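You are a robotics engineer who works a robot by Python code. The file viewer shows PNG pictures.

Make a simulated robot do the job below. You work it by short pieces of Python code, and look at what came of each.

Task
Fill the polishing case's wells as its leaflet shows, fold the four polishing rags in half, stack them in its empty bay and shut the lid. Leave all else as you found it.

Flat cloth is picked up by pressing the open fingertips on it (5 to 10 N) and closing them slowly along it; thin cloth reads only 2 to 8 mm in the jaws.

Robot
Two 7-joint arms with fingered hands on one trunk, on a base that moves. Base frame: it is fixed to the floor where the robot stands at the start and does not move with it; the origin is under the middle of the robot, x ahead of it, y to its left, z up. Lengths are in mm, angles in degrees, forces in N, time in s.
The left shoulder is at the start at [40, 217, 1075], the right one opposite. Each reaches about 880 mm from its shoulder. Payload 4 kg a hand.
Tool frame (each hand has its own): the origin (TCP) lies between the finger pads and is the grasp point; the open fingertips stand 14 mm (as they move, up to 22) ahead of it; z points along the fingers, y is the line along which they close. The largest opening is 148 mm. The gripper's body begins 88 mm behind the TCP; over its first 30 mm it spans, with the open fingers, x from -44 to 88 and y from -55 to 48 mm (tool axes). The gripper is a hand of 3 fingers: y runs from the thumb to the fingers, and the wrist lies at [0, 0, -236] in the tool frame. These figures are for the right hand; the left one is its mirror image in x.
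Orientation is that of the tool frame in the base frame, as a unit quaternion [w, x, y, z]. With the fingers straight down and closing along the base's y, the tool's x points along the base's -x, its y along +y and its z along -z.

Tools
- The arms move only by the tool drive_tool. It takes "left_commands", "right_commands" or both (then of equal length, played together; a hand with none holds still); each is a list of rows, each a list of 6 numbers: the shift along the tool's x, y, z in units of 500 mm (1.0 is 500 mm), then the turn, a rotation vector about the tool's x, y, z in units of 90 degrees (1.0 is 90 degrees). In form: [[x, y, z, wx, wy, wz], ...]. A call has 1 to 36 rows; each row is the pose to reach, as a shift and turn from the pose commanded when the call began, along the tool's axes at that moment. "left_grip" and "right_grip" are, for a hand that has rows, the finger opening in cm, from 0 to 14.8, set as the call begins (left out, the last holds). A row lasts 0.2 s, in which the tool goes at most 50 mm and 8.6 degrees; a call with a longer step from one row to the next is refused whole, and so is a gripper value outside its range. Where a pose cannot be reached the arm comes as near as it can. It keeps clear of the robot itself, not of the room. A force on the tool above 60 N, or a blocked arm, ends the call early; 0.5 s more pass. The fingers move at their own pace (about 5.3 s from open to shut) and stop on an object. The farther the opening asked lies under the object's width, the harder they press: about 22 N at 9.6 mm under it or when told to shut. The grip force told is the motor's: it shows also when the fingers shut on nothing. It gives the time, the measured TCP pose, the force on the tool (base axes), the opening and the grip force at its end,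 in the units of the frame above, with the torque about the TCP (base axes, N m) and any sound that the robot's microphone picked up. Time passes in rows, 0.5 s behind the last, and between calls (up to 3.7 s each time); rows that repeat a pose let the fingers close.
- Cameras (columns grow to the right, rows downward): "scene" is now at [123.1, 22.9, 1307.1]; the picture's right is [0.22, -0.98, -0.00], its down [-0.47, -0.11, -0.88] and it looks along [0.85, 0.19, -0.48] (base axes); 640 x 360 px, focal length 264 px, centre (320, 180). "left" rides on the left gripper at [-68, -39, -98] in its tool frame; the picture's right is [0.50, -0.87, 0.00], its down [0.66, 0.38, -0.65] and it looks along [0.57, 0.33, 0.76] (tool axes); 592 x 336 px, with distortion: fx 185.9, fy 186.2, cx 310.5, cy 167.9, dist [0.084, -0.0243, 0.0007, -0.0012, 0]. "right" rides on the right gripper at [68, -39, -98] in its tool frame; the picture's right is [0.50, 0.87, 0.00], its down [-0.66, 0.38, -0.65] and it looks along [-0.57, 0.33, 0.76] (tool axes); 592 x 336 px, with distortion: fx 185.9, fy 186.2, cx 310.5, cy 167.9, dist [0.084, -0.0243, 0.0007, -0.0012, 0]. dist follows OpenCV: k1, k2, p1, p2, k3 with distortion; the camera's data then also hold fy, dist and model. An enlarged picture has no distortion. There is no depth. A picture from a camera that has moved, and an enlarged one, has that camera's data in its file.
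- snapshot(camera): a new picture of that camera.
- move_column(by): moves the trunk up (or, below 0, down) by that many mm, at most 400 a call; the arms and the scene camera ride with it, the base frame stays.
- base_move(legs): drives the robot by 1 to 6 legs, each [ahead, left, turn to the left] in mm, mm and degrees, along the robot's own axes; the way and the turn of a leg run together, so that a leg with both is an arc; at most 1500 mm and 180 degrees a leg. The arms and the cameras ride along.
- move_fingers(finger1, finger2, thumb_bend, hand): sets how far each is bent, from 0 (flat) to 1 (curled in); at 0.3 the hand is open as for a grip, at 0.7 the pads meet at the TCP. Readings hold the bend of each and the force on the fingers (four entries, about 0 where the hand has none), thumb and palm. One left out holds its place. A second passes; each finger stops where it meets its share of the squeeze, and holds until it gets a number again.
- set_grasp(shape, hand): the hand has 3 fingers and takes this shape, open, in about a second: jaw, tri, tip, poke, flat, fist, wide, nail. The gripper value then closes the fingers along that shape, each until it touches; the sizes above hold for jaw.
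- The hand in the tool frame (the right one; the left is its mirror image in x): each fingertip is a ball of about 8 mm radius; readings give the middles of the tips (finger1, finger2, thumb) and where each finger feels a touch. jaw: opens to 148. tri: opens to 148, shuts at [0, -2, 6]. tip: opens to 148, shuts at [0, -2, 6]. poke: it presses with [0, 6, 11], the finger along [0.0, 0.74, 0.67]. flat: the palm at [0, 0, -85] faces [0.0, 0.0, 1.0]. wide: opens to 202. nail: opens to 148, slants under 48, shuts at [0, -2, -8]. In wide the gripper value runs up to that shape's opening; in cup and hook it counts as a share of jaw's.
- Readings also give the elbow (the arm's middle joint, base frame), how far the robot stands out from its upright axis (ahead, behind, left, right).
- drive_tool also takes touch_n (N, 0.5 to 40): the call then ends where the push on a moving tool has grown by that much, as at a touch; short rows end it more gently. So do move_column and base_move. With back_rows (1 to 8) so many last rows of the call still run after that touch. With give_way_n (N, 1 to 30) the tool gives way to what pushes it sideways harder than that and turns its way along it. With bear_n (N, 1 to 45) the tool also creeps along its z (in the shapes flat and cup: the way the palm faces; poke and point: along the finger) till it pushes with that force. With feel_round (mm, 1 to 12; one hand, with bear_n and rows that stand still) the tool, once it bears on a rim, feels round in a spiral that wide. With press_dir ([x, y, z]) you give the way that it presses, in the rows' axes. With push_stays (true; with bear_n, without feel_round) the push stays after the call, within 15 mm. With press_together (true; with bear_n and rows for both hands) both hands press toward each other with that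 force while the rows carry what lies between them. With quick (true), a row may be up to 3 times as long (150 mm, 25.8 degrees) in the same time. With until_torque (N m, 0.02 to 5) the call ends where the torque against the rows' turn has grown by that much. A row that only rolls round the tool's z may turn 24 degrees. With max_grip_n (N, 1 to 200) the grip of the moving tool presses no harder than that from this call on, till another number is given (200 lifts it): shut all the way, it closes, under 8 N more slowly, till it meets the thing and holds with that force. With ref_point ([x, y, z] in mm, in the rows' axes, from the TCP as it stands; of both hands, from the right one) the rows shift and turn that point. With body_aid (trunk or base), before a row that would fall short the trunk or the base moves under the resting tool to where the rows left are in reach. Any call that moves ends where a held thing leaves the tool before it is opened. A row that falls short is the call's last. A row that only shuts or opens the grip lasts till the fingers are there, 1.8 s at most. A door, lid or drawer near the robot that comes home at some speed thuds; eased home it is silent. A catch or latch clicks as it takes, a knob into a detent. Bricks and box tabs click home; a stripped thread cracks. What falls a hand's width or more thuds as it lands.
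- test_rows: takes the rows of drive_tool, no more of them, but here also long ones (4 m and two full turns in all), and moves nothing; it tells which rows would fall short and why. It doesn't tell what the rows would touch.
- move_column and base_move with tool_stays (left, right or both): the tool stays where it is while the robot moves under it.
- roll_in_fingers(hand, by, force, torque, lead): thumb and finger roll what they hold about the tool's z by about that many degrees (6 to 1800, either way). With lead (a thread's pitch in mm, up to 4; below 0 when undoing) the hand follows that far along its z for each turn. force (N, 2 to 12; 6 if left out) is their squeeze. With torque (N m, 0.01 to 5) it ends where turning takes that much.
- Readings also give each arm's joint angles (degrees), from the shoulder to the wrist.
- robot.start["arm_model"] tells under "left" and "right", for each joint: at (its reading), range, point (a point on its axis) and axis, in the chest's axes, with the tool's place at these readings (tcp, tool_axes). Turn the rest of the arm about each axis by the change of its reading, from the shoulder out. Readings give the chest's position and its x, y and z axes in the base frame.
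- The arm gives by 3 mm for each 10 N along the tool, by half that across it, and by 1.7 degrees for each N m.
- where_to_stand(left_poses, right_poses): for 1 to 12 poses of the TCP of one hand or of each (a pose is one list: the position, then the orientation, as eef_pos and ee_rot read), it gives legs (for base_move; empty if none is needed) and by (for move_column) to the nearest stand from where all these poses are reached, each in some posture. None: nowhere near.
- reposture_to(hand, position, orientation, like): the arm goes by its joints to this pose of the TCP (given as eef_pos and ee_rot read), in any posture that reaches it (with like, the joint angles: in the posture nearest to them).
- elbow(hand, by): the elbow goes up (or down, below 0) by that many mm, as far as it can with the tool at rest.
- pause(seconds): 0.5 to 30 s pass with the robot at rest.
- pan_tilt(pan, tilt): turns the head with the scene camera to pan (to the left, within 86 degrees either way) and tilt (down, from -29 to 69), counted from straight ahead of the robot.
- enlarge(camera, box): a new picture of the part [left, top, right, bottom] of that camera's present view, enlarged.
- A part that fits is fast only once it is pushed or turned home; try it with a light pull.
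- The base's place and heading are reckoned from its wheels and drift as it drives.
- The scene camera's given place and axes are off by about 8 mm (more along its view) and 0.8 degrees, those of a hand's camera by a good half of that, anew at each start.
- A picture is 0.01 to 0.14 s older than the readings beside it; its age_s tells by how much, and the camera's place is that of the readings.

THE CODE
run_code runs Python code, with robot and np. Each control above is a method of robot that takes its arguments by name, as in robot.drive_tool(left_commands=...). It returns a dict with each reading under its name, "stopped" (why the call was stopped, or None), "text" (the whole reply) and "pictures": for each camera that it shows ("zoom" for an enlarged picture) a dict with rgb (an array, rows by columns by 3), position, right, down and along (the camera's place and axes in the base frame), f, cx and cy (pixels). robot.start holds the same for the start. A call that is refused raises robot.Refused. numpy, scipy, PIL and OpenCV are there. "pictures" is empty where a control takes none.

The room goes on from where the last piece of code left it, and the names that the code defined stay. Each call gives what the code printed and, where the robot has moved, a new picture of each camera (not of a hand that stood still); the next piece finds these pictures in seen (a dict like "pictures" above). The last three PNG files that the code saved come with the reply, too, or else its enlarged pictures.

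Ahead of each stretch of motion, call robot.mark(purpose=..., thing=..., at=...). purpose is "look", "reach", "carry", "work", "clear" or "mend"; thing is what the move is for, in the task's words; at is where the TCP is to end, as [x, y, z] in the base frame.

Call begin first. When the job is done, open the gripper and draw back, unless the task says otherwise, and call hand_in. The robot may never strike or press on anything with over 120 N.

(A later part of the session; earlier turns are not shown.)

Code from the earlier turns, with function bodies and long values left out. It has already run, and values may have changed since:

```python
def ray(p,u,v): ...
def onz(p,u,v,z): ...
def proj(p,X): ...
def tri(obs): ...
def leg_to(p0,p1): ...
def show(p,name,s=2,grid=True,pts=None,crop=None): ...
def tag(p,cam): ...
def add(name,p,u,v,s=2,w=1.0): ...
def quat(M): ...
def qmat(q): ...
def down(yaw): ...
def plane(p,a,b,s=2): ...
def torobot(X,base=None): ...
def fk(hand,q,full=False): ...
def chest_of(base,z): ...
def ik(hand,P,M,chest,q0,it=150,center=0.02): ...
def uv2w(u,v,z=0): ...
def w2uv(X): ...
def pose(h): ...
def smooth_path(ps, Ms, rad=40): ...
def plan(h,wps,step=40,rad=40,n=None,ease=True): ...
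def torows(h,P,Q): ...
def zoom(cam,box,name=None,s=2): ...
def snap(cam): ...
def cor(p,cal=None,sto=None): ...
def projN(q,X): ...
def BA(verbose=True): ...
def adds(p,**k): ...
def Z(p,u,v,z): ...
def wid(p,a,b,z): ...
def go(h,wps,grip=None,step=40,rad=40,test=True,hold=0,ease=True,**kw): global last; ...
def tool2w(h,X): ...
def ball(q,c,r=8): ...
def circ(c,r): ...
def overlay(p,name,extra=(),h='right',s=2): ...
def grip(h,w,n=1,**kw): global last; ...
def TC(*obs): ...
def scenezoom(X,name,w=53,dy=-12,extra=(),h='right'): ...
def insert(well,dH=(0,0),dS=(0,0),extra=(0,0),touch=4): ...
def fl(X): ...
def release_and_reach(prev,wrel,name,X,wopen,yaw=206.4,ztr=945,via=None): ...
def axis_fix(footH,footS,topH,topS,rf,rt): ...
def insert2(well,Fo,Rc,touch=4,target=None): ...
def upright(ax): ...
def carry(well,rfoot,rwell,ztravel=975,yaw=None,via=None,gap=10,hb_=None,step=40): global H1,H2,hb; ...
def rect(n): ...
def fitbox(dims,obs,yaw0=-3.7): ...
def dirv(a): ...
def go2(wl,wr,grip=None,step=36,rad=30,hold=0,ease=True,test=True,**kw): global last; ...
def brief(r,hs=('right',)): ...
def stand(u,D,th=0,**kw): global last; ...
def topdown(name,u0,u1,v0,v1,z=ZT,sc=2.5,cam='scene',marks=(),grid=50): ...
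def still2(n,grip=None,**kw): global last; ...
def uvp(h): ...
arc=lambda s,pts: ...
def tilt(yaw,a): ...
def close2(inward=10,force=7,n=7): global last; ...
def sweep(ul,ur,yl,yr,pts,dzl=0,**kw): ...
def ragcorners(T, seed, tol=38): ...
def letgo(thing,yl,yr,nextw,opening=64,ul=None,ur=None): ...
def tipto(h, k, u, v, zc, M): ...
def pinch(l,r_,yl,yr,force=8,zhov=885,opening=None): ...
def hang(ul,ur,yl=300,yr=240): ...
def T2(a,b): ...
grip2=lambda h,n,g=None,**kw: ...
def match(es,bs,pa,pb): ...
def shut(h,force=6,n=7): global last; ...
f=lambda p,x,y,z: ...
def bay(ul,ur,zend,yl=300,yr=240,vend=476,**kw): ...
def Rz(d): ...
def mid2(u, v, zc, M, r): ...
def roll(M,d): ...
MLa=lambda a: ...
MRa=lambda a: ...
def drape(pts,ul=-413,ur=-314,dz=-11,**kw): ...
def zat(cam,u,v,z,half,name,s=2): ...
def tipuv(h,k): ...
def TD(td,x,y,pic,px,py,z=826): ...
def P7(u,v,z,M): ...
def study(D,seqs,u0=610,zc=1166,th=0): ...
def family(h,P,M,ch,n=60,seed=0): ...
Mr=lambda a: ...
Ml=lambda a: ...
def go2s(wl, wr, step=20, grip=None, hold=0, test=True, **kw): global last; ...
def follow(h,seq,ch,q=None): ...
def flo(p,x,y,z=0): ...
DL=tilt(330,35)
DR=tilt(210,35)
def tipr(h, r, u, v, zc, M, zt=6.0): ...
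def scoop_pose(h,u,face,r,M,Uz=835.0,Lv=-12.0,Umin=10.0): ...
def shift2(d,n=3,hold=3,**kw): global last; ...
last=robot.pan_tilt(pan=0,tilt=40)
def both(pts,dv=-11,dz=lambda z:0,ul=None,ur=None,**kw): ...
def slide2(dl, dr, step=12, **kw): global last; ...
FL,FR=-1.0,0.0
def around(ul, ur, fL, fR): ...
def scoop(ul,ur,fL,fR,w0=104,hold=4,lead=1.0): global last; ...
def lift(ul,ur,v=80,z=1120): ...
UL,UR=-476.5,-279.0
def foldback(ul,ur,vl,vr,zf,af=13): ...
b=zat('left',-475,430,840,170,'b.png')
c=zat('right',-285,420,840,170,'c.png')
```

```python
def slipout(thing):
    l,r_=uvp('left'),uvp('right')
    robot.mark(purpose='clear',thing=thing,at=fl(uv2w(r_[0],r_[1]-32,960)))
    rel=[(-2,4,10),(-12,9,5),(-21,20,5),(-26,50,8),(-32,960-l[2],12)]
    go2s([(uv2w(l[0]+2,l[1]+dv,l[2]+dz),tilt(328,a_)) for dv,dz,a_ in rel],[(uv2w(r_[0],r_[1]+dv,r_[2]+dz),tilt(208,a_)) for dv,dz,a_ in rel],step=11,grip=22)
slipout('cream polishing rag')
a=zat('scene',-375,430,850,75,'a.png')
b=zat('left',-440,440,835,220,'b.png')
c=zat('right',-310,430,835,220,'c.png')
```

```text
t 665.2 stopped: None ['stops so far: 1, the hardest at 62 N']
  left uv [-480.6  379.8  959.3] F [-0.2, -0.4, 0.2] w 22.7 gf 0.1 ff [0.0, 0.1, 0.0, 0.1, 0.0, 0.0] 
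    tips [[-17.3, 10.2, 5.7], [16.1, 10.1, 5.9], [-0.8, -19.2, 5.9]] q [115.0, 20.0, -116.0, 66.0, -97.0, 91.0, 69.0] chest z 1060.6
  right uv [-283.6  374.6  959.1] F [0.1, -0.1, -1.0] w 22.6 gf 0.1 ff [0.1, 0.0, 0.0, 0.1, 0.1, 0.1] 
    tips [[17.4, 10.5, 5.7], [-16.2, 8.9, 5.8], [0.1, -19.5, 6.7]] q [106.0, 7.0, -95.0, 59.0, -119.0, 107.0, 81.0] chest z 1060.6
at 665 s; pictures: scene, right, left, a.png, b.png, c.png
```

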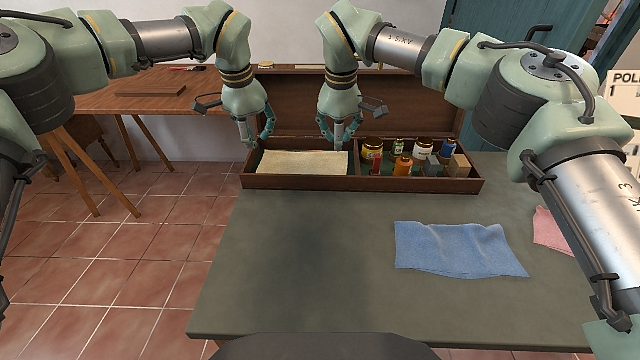

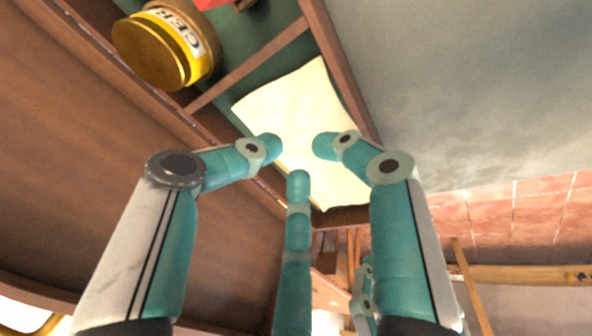

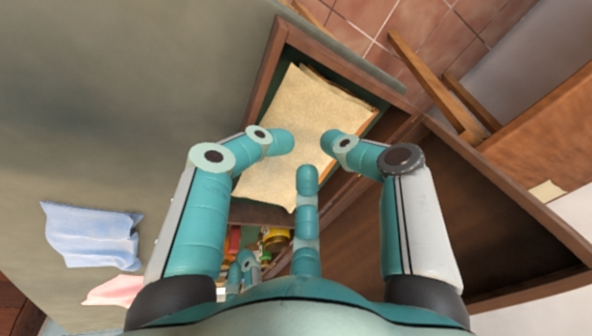

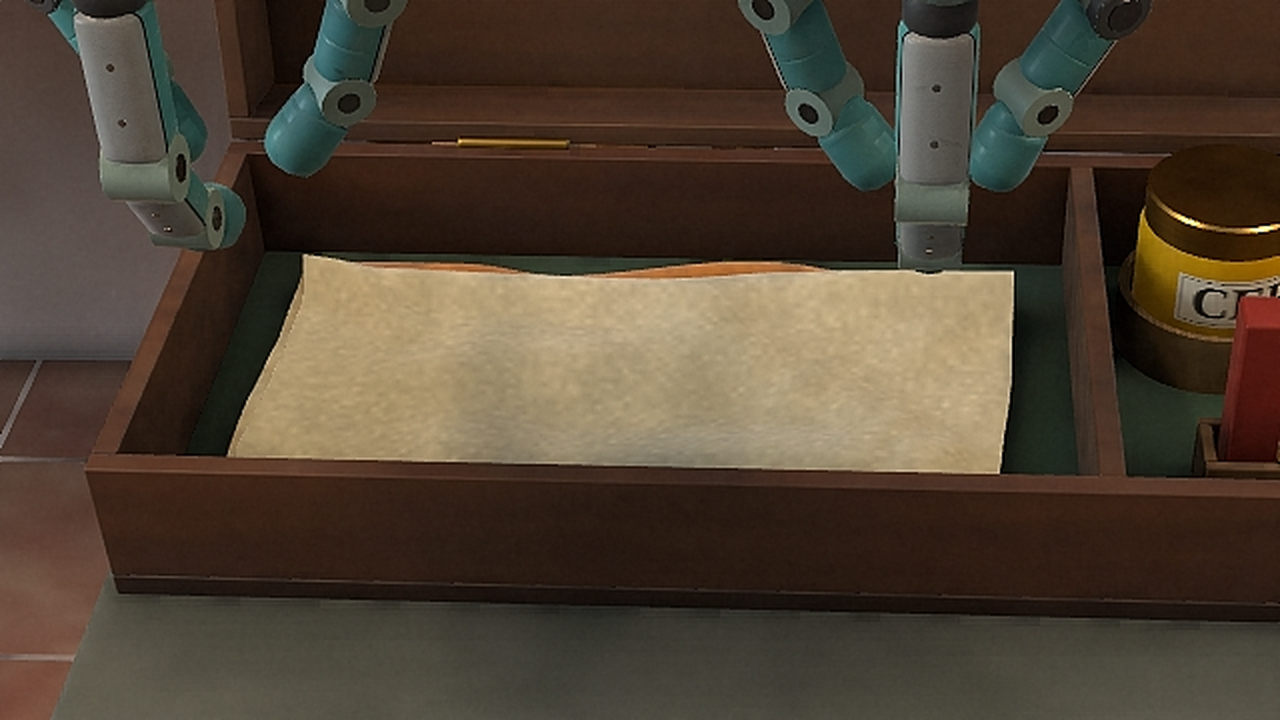

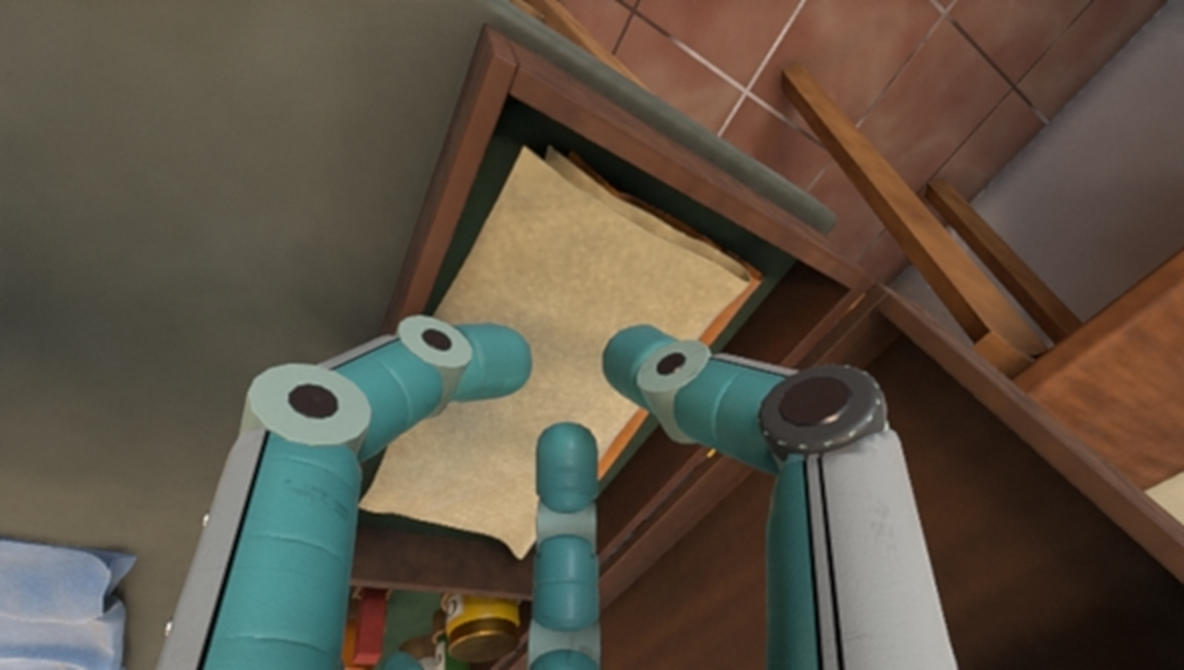

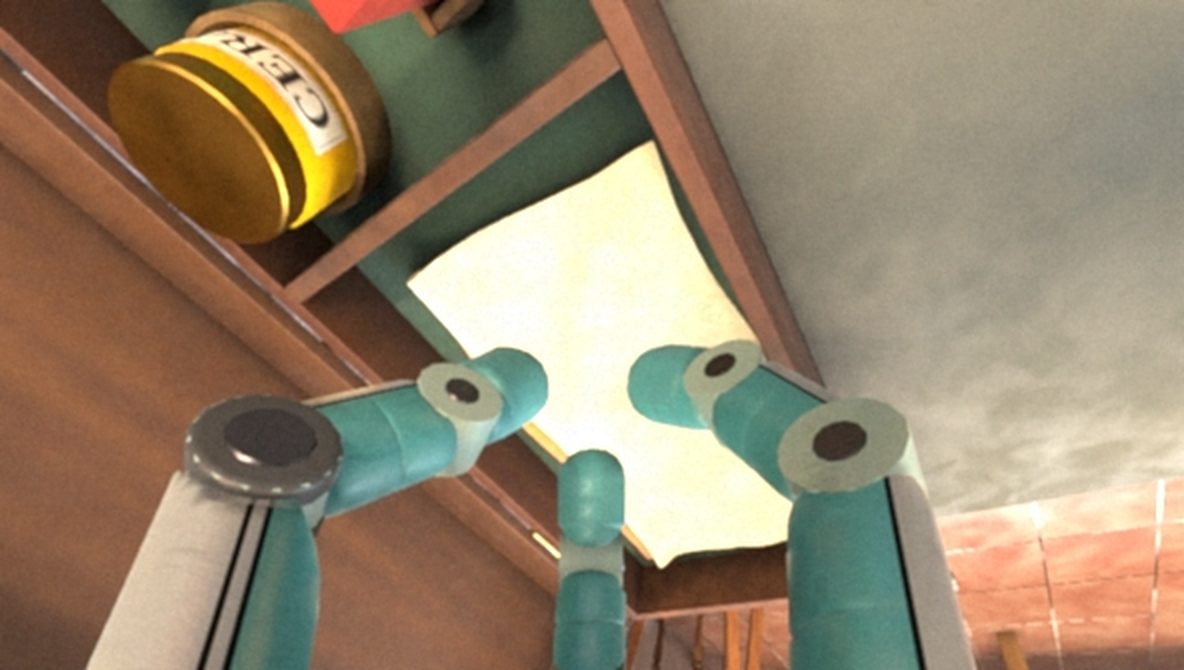

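```python
print('top L',f(b,524,146,833),'bottom L',f(b,549,146,832),'orange L',f(b,569,153,830),'top R',f(c,654,141,833))
print('crease L',T2((a,303,255),(b,749,280)),'crease R',T2((a,1013,272),(c,407,284)))
print('top R via L cam',f(b,360,508,833), 'front', f(c,700,250,833),f(c,760,340,833))
td2=topdown('td2.png',-200,120,60,280,z=823,sc=3.5)
```

```text
top L [-502.   374.2  833. ] bottom L [-506.   383.3  832. ] orange L [-506.7  392.3  830. ] top R [-260.5  364.   833. ]
crease L (array([-498.3,  492.1,  847.4]), ([0.3, 0.3],)) crease R (array([-252.2,  485.8,  848.8]), ([0.2, 0.2],))
top R via L cam [-260.   366.9  833. ] front [-304.7  367.6  833. ] [-356.   362.4  833. ]
at 665 s; pictures: td2.png
```

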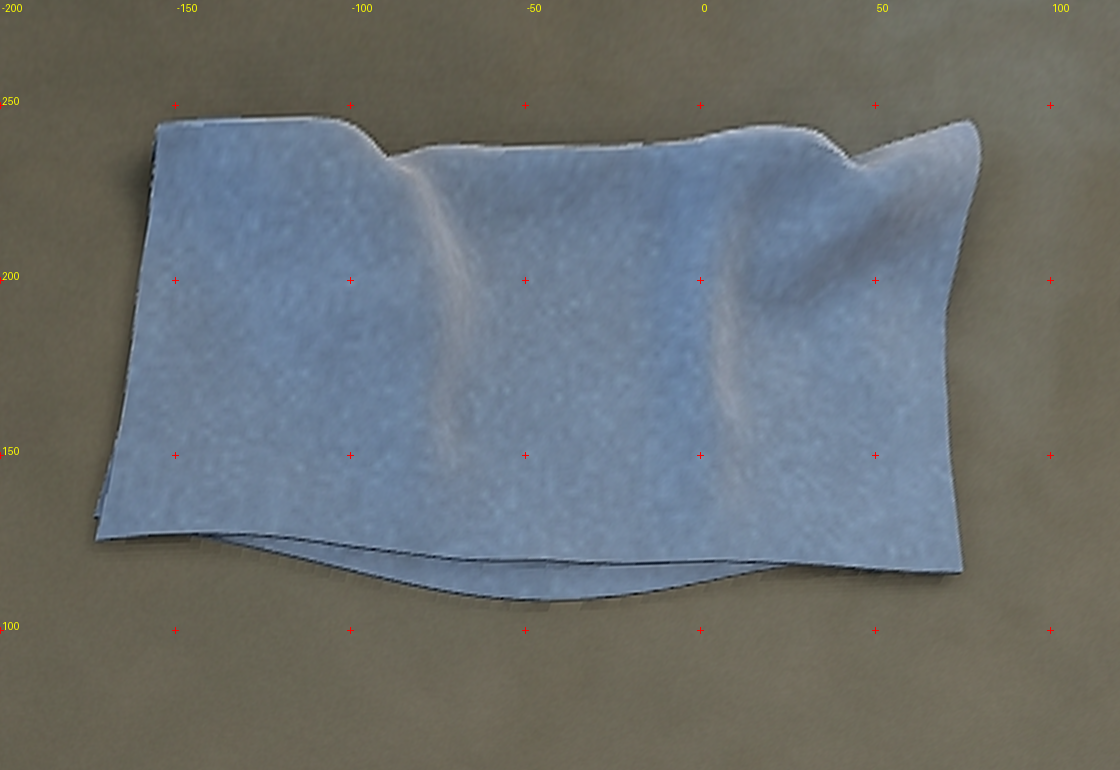

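```python
robot.mark(purpose='reach',thing='blue polishing rag',at=fl(tipr('right',60,58,136,829,DR)[0]))
stand(-20,495,th=0)
go2s([tipr('left',60,-155,145,862,DL)],[tipr('right',60,58,136,862,DR)],step=12,grip=104,hold=7)
print([tipuv(h,0) for h in ('left','right')])
td=topdown('td.png',-230,150,-30,310,z=823,sc=3)
b=zat('left',-155,140,823,200,'b.png')
c=zat('right',58,130,823,200,'c.png')
```

```text
base None [ -15.4 -496.3] heading off -0.2
t 671.0 stopped: None ['stops so far: 1, the hardest at 62 N']
  left uv [-155.2  190.8  900.4] F [-0.1, 0.1, -0.1] w 101.1 gf 0.0 ff [0.0, 0.0, 0.0, 0.0, 0.0, 0.0] 
    tips [[-52.3, 29.6, 6.2], [51.3, 29.5, 5.8], [0.6, -60.2, 6.5]] q [109.0, 25.0, -116.0, 86.0, -123.0, 68.0, 111.0] chest z 1060.6
  right uv [ 58.  181.6 900.8] F [-0.1, -2.1, -1.6] w 101.8 gf 0.1 ff [0.0, 0.0, 0.0, 0.0, 0.0, 0.0] 
    tips [[52.7, 29.4, 6.0], [-50.3, 30.3, 5.5], [-0.4, -59.8, 6.2]] q [98.0, 20.0, -96.0, 84.0, -141.0, 87.0, 104.0] chest z 1060.6
[array([-155.5,  145. ,  861. ]), array([ 58.7, 135.6, 861.3])]
at 671 s; pictures: scene, right, left, td.png, b.png, c.png
```

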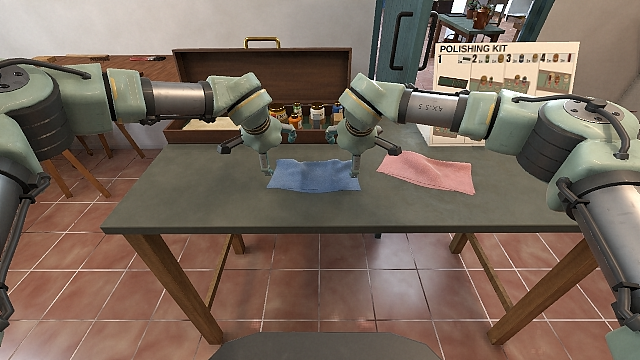

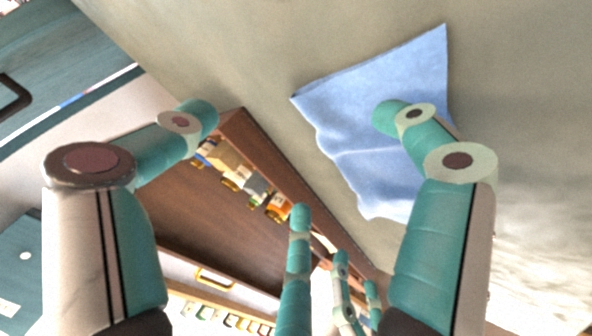

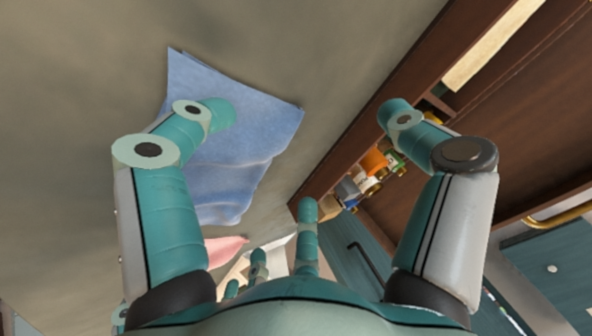

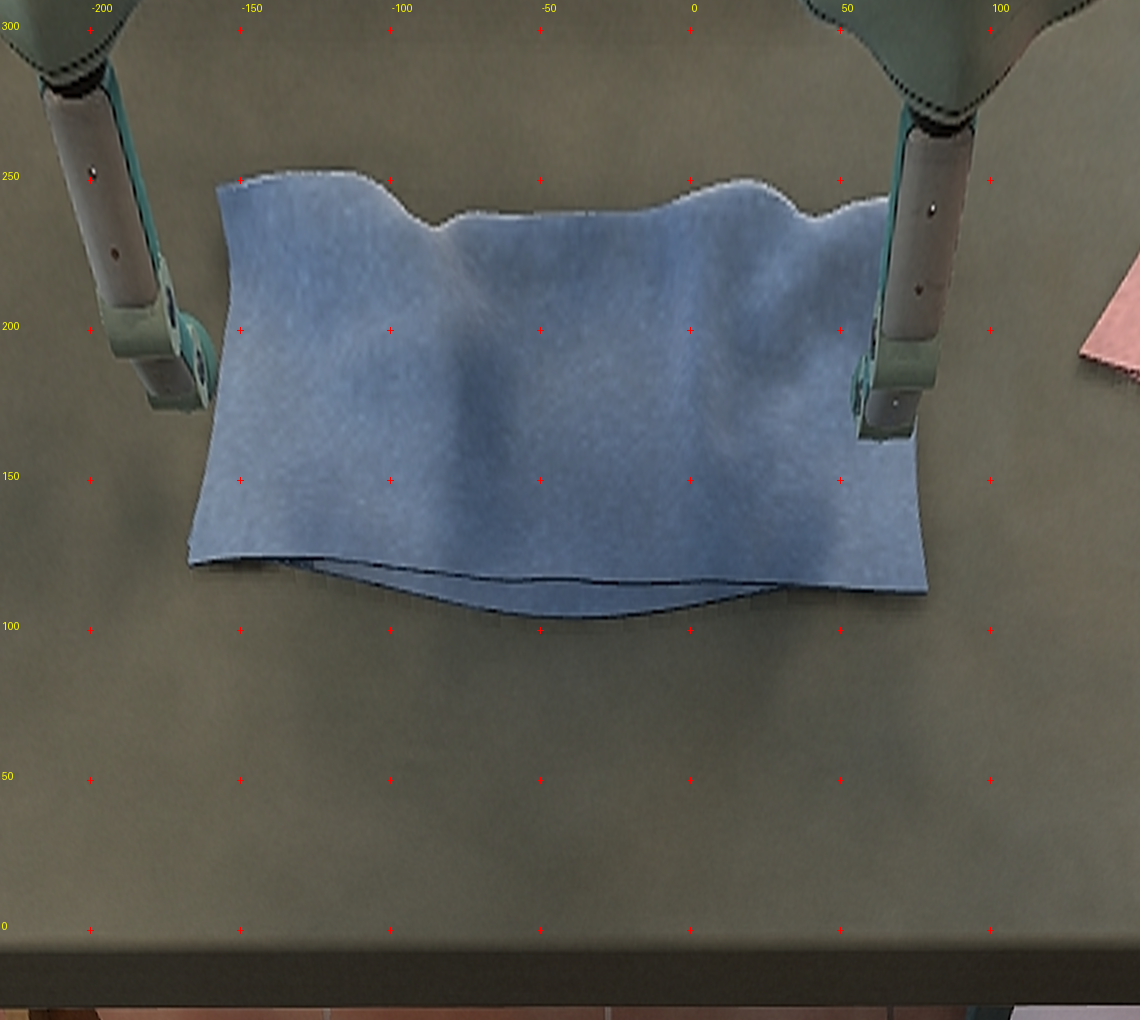

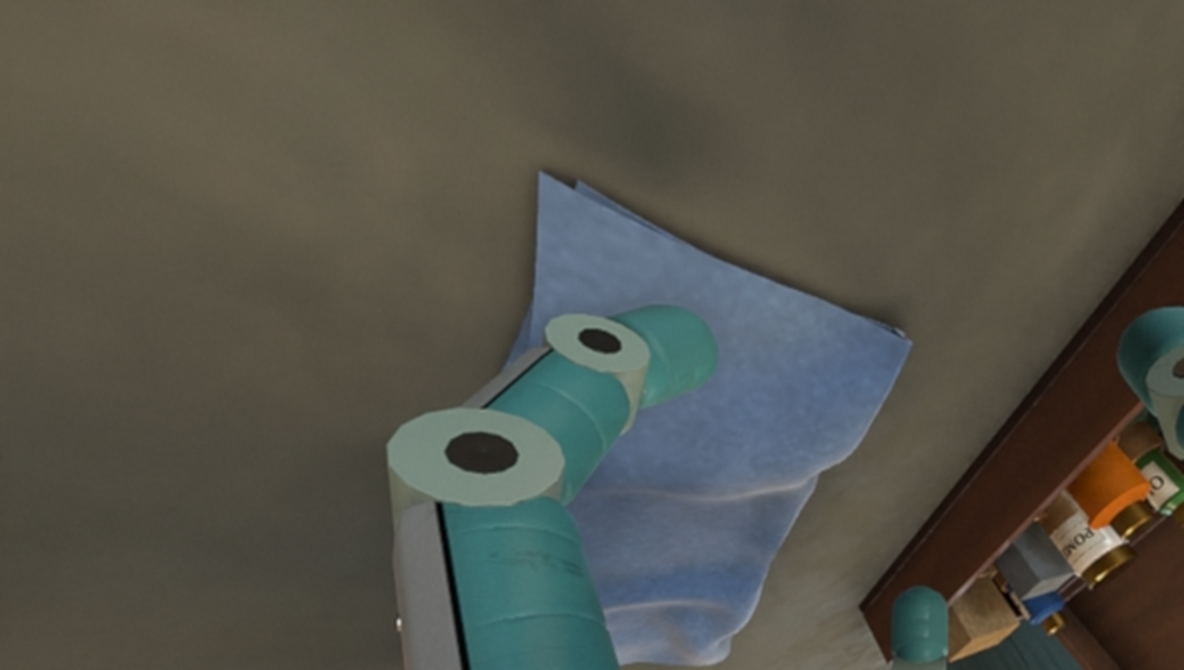

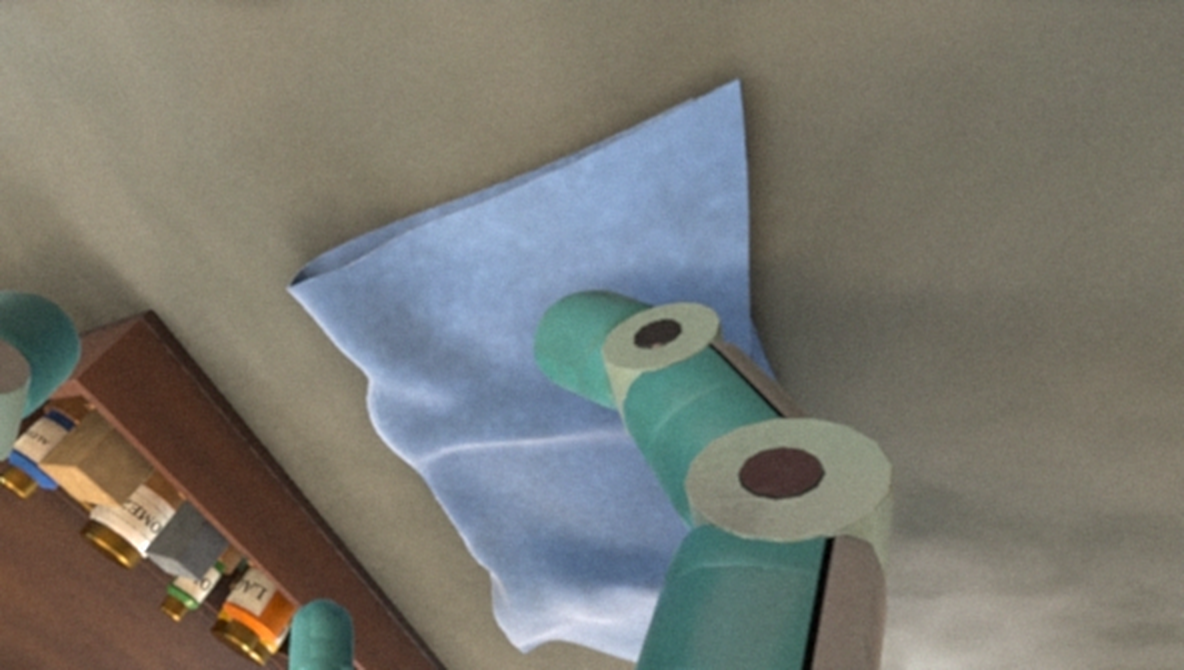

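```python
tl=TD(td,189,564,b,539,171,z=823); tr=TD(td,927,591,c,739,80,z=823); print(tl,tr,f(b,536,250,823),f(c,747,180,823))
tl=tl[0]; tr=tr[0]
pl=(tl[0]+18,tl[1]+18); pr=(tr[0]-18,tr[1]+17); print(pl,pr)
go2([tipr('left',60,*pl,828.5,DL)],[tipr('right',60,*pr,828.5,DR)],step=12)
robot.mark(purpose='work',thing='blue polishing rag',at=fl(tipr('right',60,pr[0],12,828,DR)[0]))
slide2((0,10-pl[1],-0.3),(0,10-pr[1],-0.3),step=14)
td=topdown('td.png',-230,150,-30,310,z=823,sc=3)
b=zat('left',pl[0],10,818,200,'b.png')
c=zat('right',pr[0],10,818,200,'c.png')
```

```text
(array([-167.4,  126.2,  820.1]), 1.9) (array([ 79.1, 116.4, 820.4]), 1.3) [-150.3  127.1  823. ] [ 62.  116.7 823. ]
(np.float64(-149.4), np.float64(144.2)) (np.float64(61.099999999999994), np.float64(133.4))
t 672.3 stopped: None ['stops so far: 1, the hardest at 62 N']
  left uv [-149.9  189.4  869.3] F [-0.3, -0.5, 1.7] w 101.0 gf 0.1 ff [0.1, 0.1, 0.0, 0.0, 0.1, 0.0] 
    tips [[-51.0, 28.7, 5.8], [51.3, 29.5, 5.8], [0.6, -60.2, 6.5]] q [106.0, 24.0, -116.0, 86.0, -127.0, 66.0, 114.0] chest z 1060.6
  right uv [ 60.6 178.7 869.5] F [0.0, -3.0, 1.7] w 101.0 gf 0.1 ff [0.0, 0.0, 0.0, 0.1, 0.0, 0.0] 
    tips [[50.9, 29.5, 5.6], [-50.3, 30.3, 5.5], [-0.4, -59.8, 6.2]] q [94.0, 20.0, -96.0, 86.0, -143.0, 86.0, 107.0] chest z 1060.6
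t 675.2 stopped: None ['stops so far: 1, the hardest at 62 N']
  left uv [-150.7   55.8  867.8] F [0.2, 2.8, 2.7] w 103.0 gf 0.2 ff [0.1, 0.0, 0.0, 0.0, 0.0, 0.1] 
    tips [[-51.0, 28.7, 5.8], [51.3, 29.5, 5.8], [0.6, -60.2, 6.5]] q [113.0, 31.0, -120.0, 120.0, -141.0, 77.0, 136.0] chest z 1060.3
  right uv [ 62.   56.8 868.7] F [0.1, 1.3, 2.8] w 102.9 gf 0.1 ff [0.0, 0.0, 0.0, 0.0, 0.0, 0.0] 
    tips [[51.1, 29.5, 5.9], [-50.3, 30.3, 5.5], [-0.4, -59.8, 6.2]] q [98.0, 26.0, -100.0, 116.0, -152.0, 99.0, 124.0] chest z 1060.3
[array([-151.2,   11.1,  829.6]), array([ 62.3,  11.9, 829.9])]
at 675 s; pictures: scene, right, left, td.png, b.png, c.png
```

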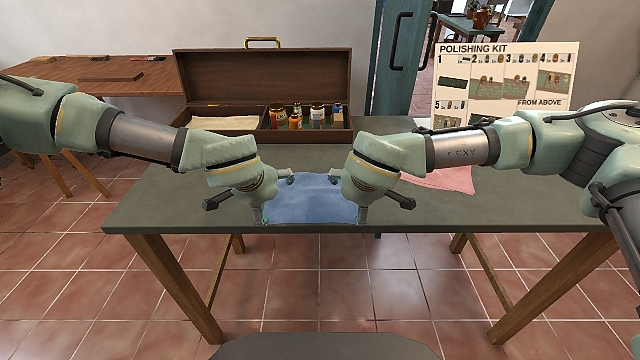

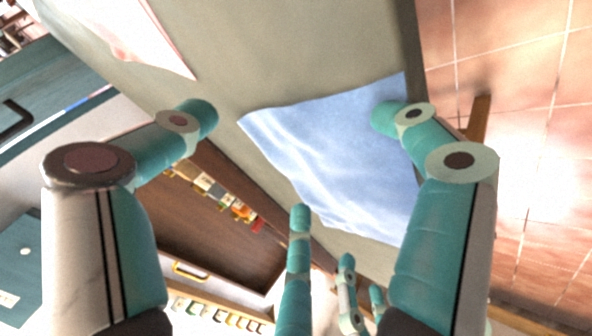

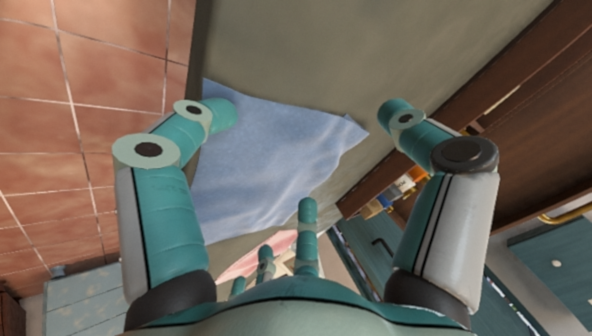

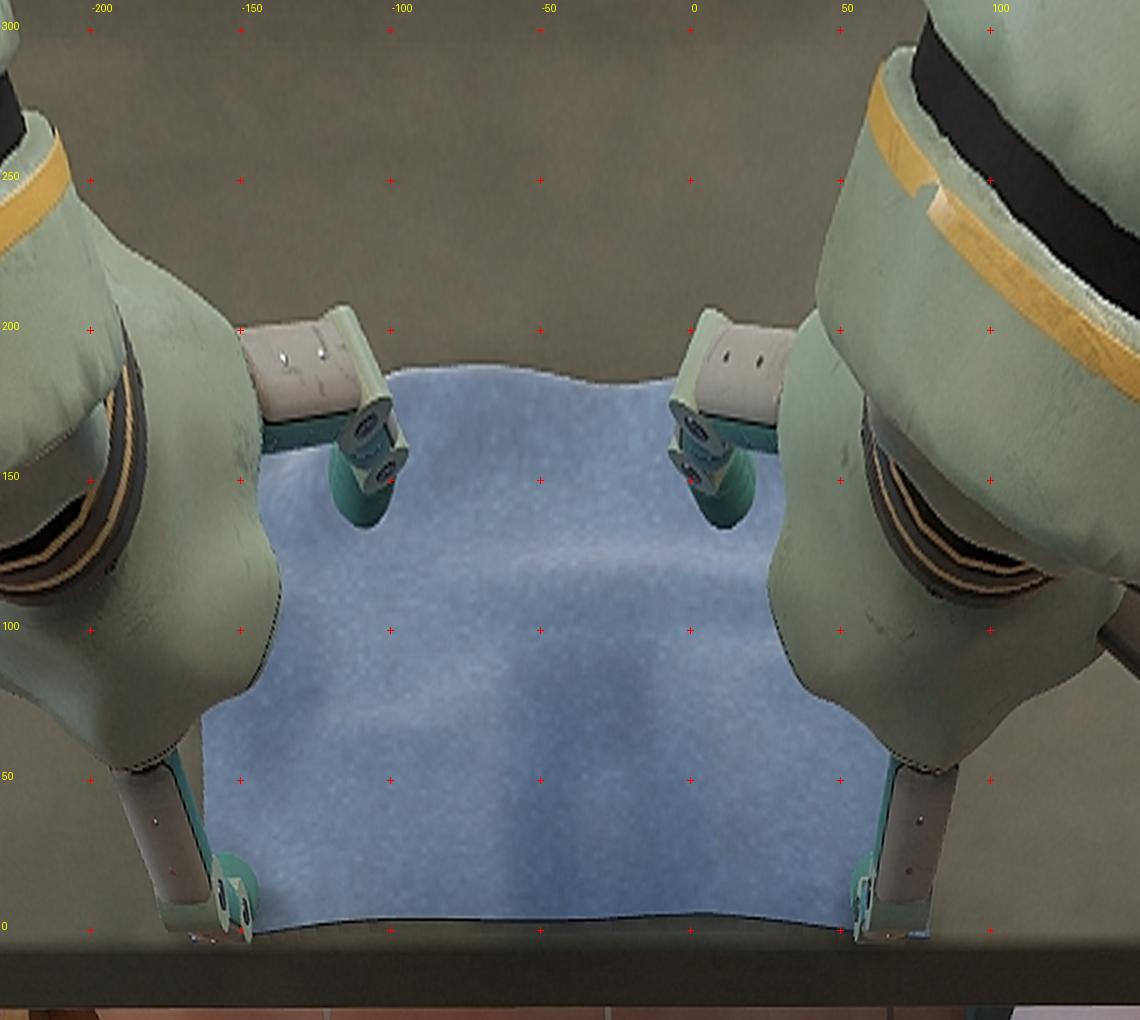

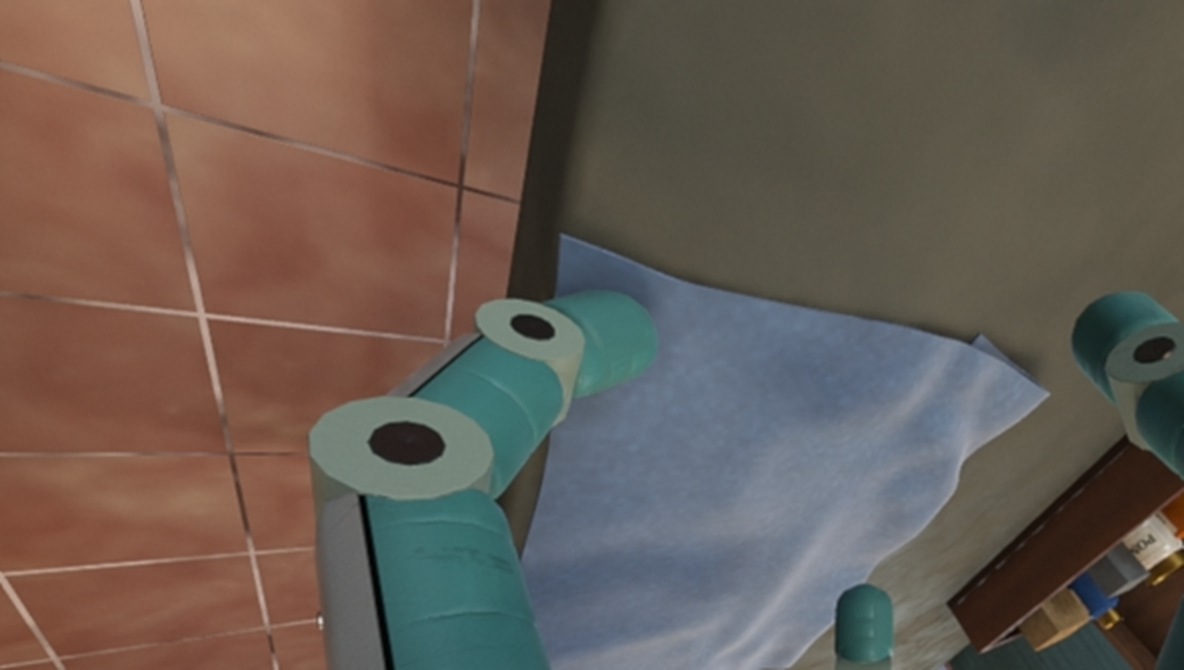

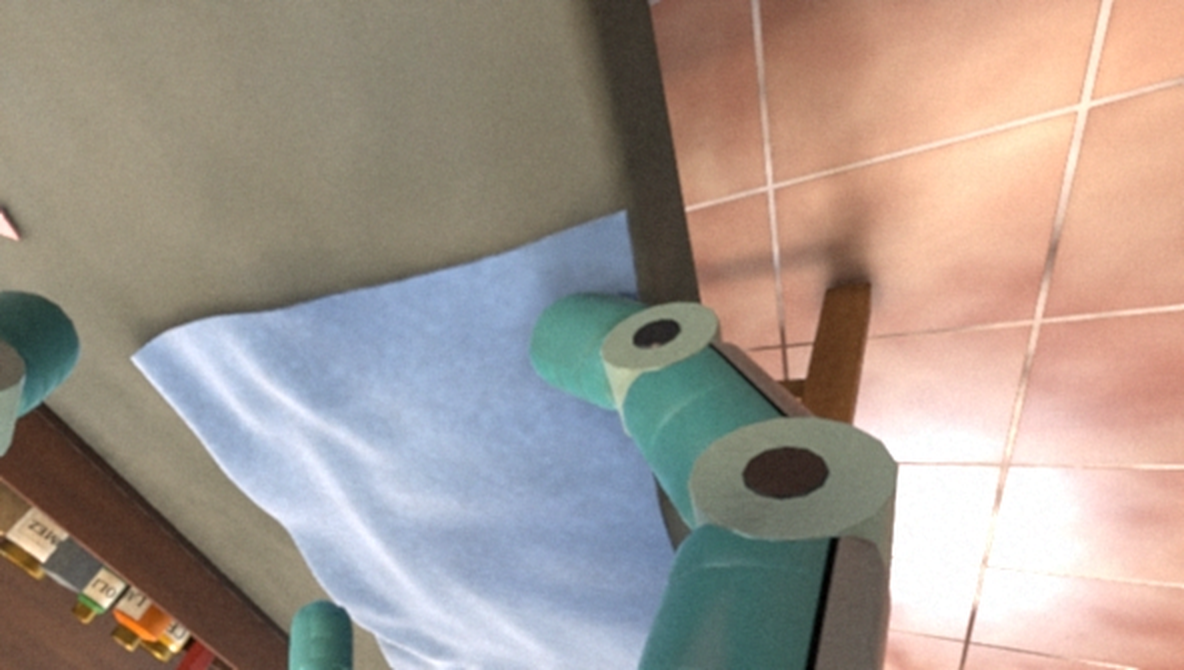

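```python
import inspect
print(FL if 'FL' in globals() else None)
a=robot.snapshot(camera='scene')['pictures']['scene']
b=robot.snapshot(camera='left')['pictures']['left']
c=robot.snapshot(camera='right')['pictures']['right']
from PIL import Image
Image.fromarray(a['rgb']).resize((1280,720),Image.LANCZOS).save('s.png')
Image.fromarray(b['rgb']).resize((1184,672),Image.LANCZOS).save('l.png')
Image.fromarray(c['rgb']).resize((1184,672),Image.LANCZOS).save('r.png')
```

```text
-1.0
at 675 s; pictures: s.png, l.png, r.png
```

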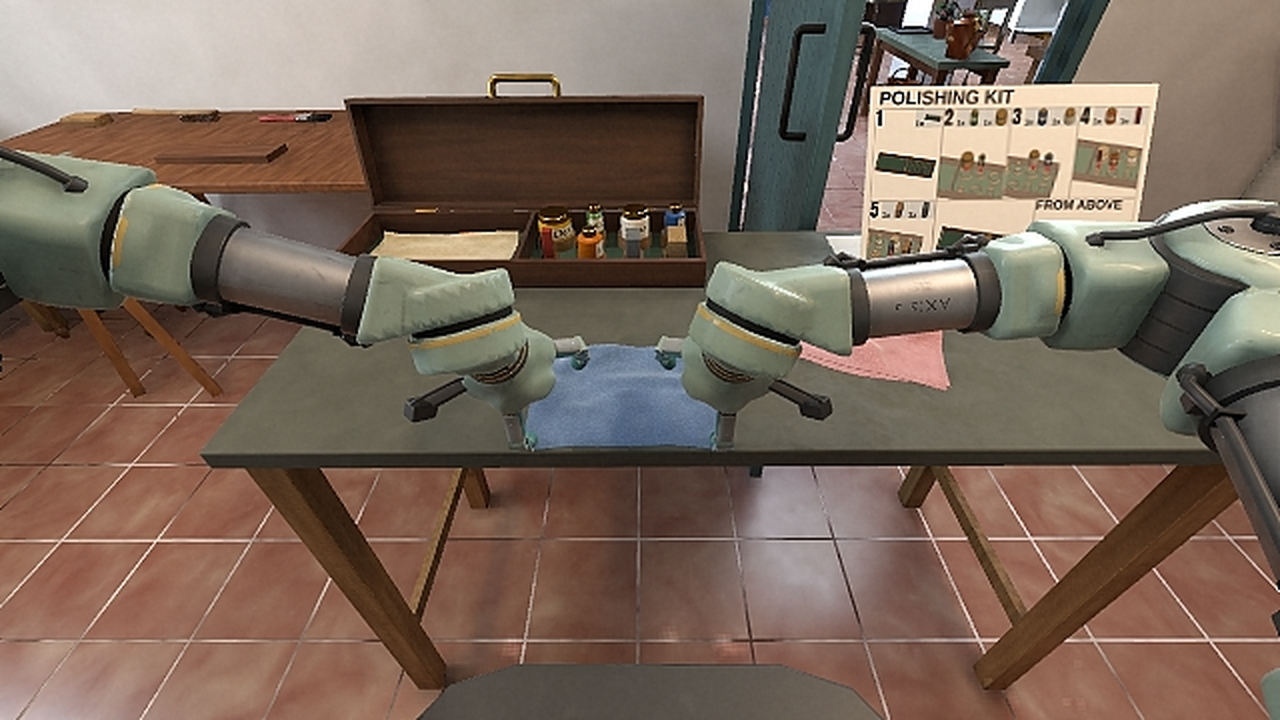

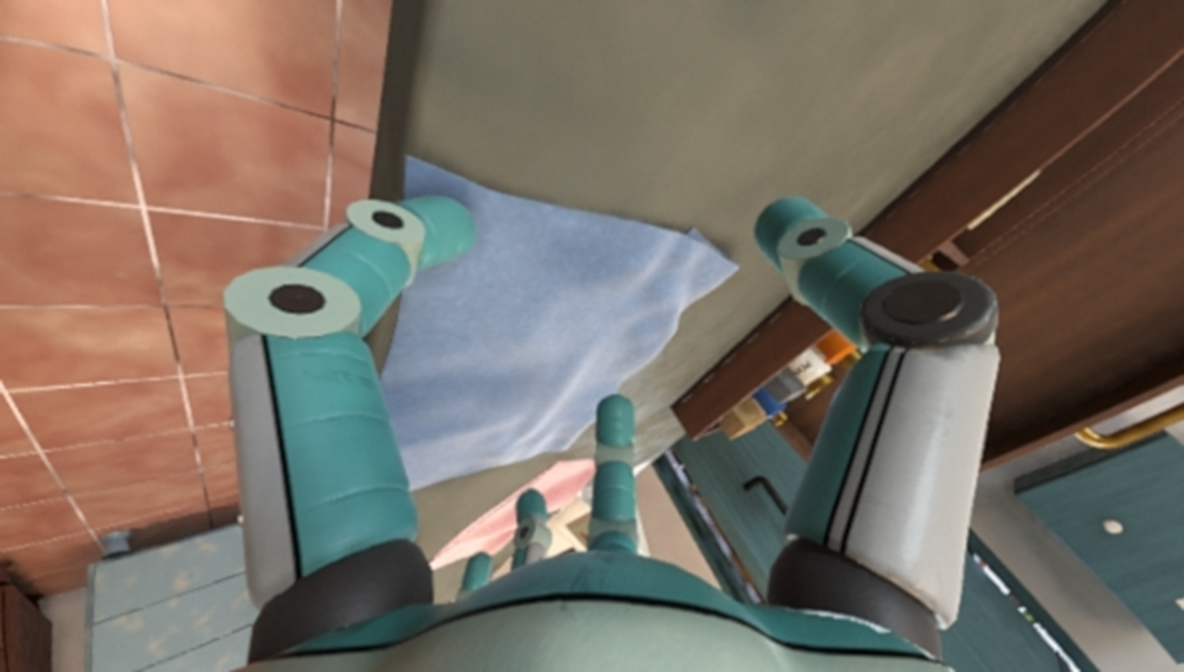

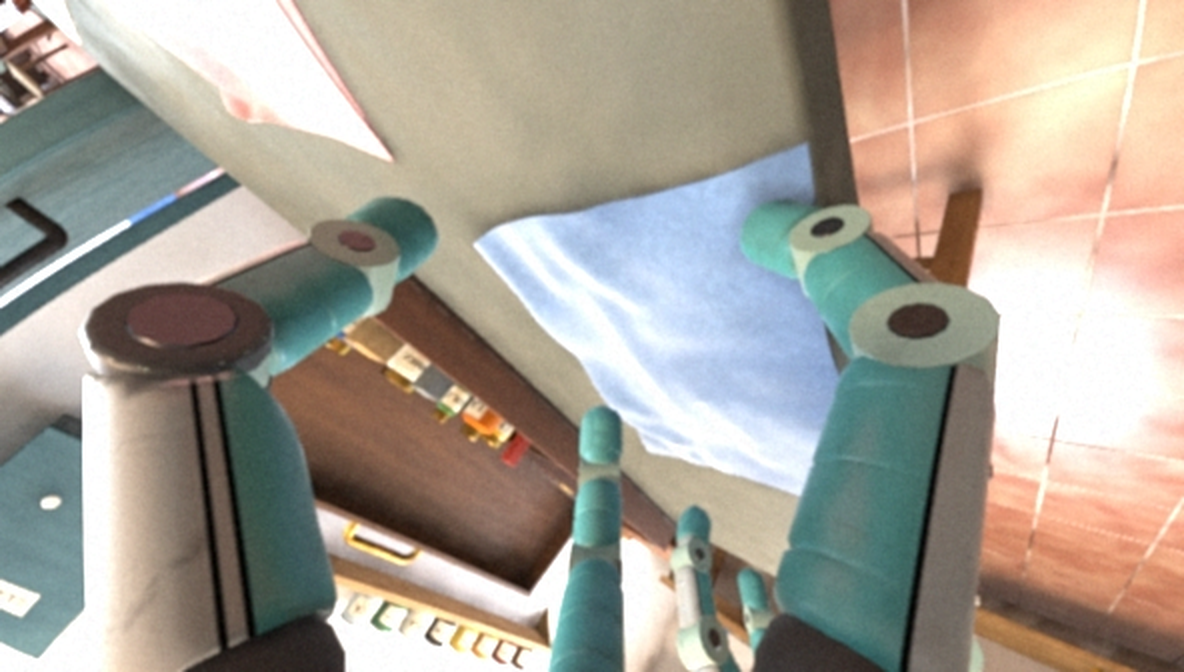

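```python
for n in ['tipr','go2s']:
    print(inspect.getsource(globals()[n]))
brief(last,('left','right'))
print([tipuv(h,k) for h in ('left','right') for k in range(3)])
b=cor(b) if 'cor' in globals() else b
c=cor(c)
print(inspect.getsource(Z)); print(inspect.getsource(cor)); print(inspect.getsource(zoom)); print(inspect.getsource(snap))
```

```text
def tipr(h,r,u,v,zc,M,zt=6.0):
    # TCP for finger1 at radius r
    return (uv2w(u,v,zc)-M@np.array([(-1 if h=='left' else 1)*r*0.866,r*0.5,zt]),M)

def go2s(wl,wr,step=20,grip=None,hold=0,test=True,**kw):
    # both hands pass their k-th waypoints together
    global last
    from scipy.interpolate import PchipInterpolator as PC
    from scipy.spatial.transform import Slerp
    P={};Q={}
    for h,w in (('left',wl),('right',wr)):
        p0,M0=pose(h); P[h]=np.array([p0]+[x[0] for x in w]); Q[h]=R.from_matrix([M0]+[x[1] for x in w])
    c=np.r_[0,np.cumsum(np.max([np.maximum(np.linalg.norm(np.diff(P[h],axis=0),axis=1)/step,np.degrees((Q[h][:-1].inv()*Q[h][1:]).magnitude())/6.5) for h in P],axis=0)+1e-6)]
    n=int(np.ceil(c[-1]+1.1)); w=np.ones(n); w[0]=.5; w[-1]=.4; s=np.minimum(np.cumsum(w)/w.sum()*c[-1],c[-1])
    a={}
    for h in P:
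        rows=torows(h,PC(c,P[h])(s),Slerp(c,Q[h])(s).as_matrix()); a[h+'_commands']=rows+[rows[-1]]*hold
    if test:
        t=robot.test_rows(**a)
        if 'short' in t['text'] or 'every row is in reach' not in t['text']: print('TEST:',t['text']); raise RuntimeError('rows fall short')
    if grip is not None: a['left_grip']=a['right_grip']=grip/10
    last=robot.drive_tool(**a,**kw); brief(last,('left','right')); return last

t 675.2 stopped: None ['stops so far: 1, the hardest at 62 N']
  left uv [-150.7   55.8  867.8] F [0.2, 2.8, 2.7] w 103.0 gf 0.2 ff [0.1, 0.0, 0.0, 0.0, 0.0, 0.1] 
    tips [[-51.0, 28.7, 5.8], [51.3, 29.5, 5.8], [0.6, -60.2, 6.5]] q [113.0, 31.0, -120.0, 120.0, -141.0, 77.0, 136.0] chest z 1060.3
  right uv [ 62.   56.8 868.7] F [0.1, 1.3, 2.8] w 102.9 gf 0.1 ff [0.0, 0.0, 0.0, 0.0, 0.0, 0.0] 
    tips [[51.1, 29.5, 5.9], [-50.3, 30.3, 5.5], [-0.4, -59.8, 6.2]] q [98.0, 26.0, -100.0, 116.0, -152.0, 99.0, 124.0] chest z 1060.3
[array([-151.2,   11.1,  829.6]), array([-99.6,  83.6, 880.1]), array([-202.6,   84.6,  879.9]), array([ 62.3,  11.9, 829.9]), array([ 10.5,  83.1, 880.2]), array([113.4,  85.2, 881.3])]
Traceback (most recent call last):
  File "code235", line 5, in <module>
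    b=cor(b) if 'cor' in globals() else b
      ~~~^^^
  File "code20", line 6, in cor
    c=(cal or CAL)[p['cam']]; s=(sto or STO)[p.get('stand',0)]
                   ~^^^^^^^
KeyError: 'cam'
at 675 s; pictures: none, as the robot has not moved
```

```python
b=zat('left',-160,10,826,70,'l.png'); c=zat('right',70,10,826,70,'r.png')
td=topdown('s.png',-250,200,-60,280,z=826,sc=2.5)
print(b['rgb'].shape)
```

```text
(335, 592, 3)
at 675 s; pictures: l.png, r.png, s.png
```

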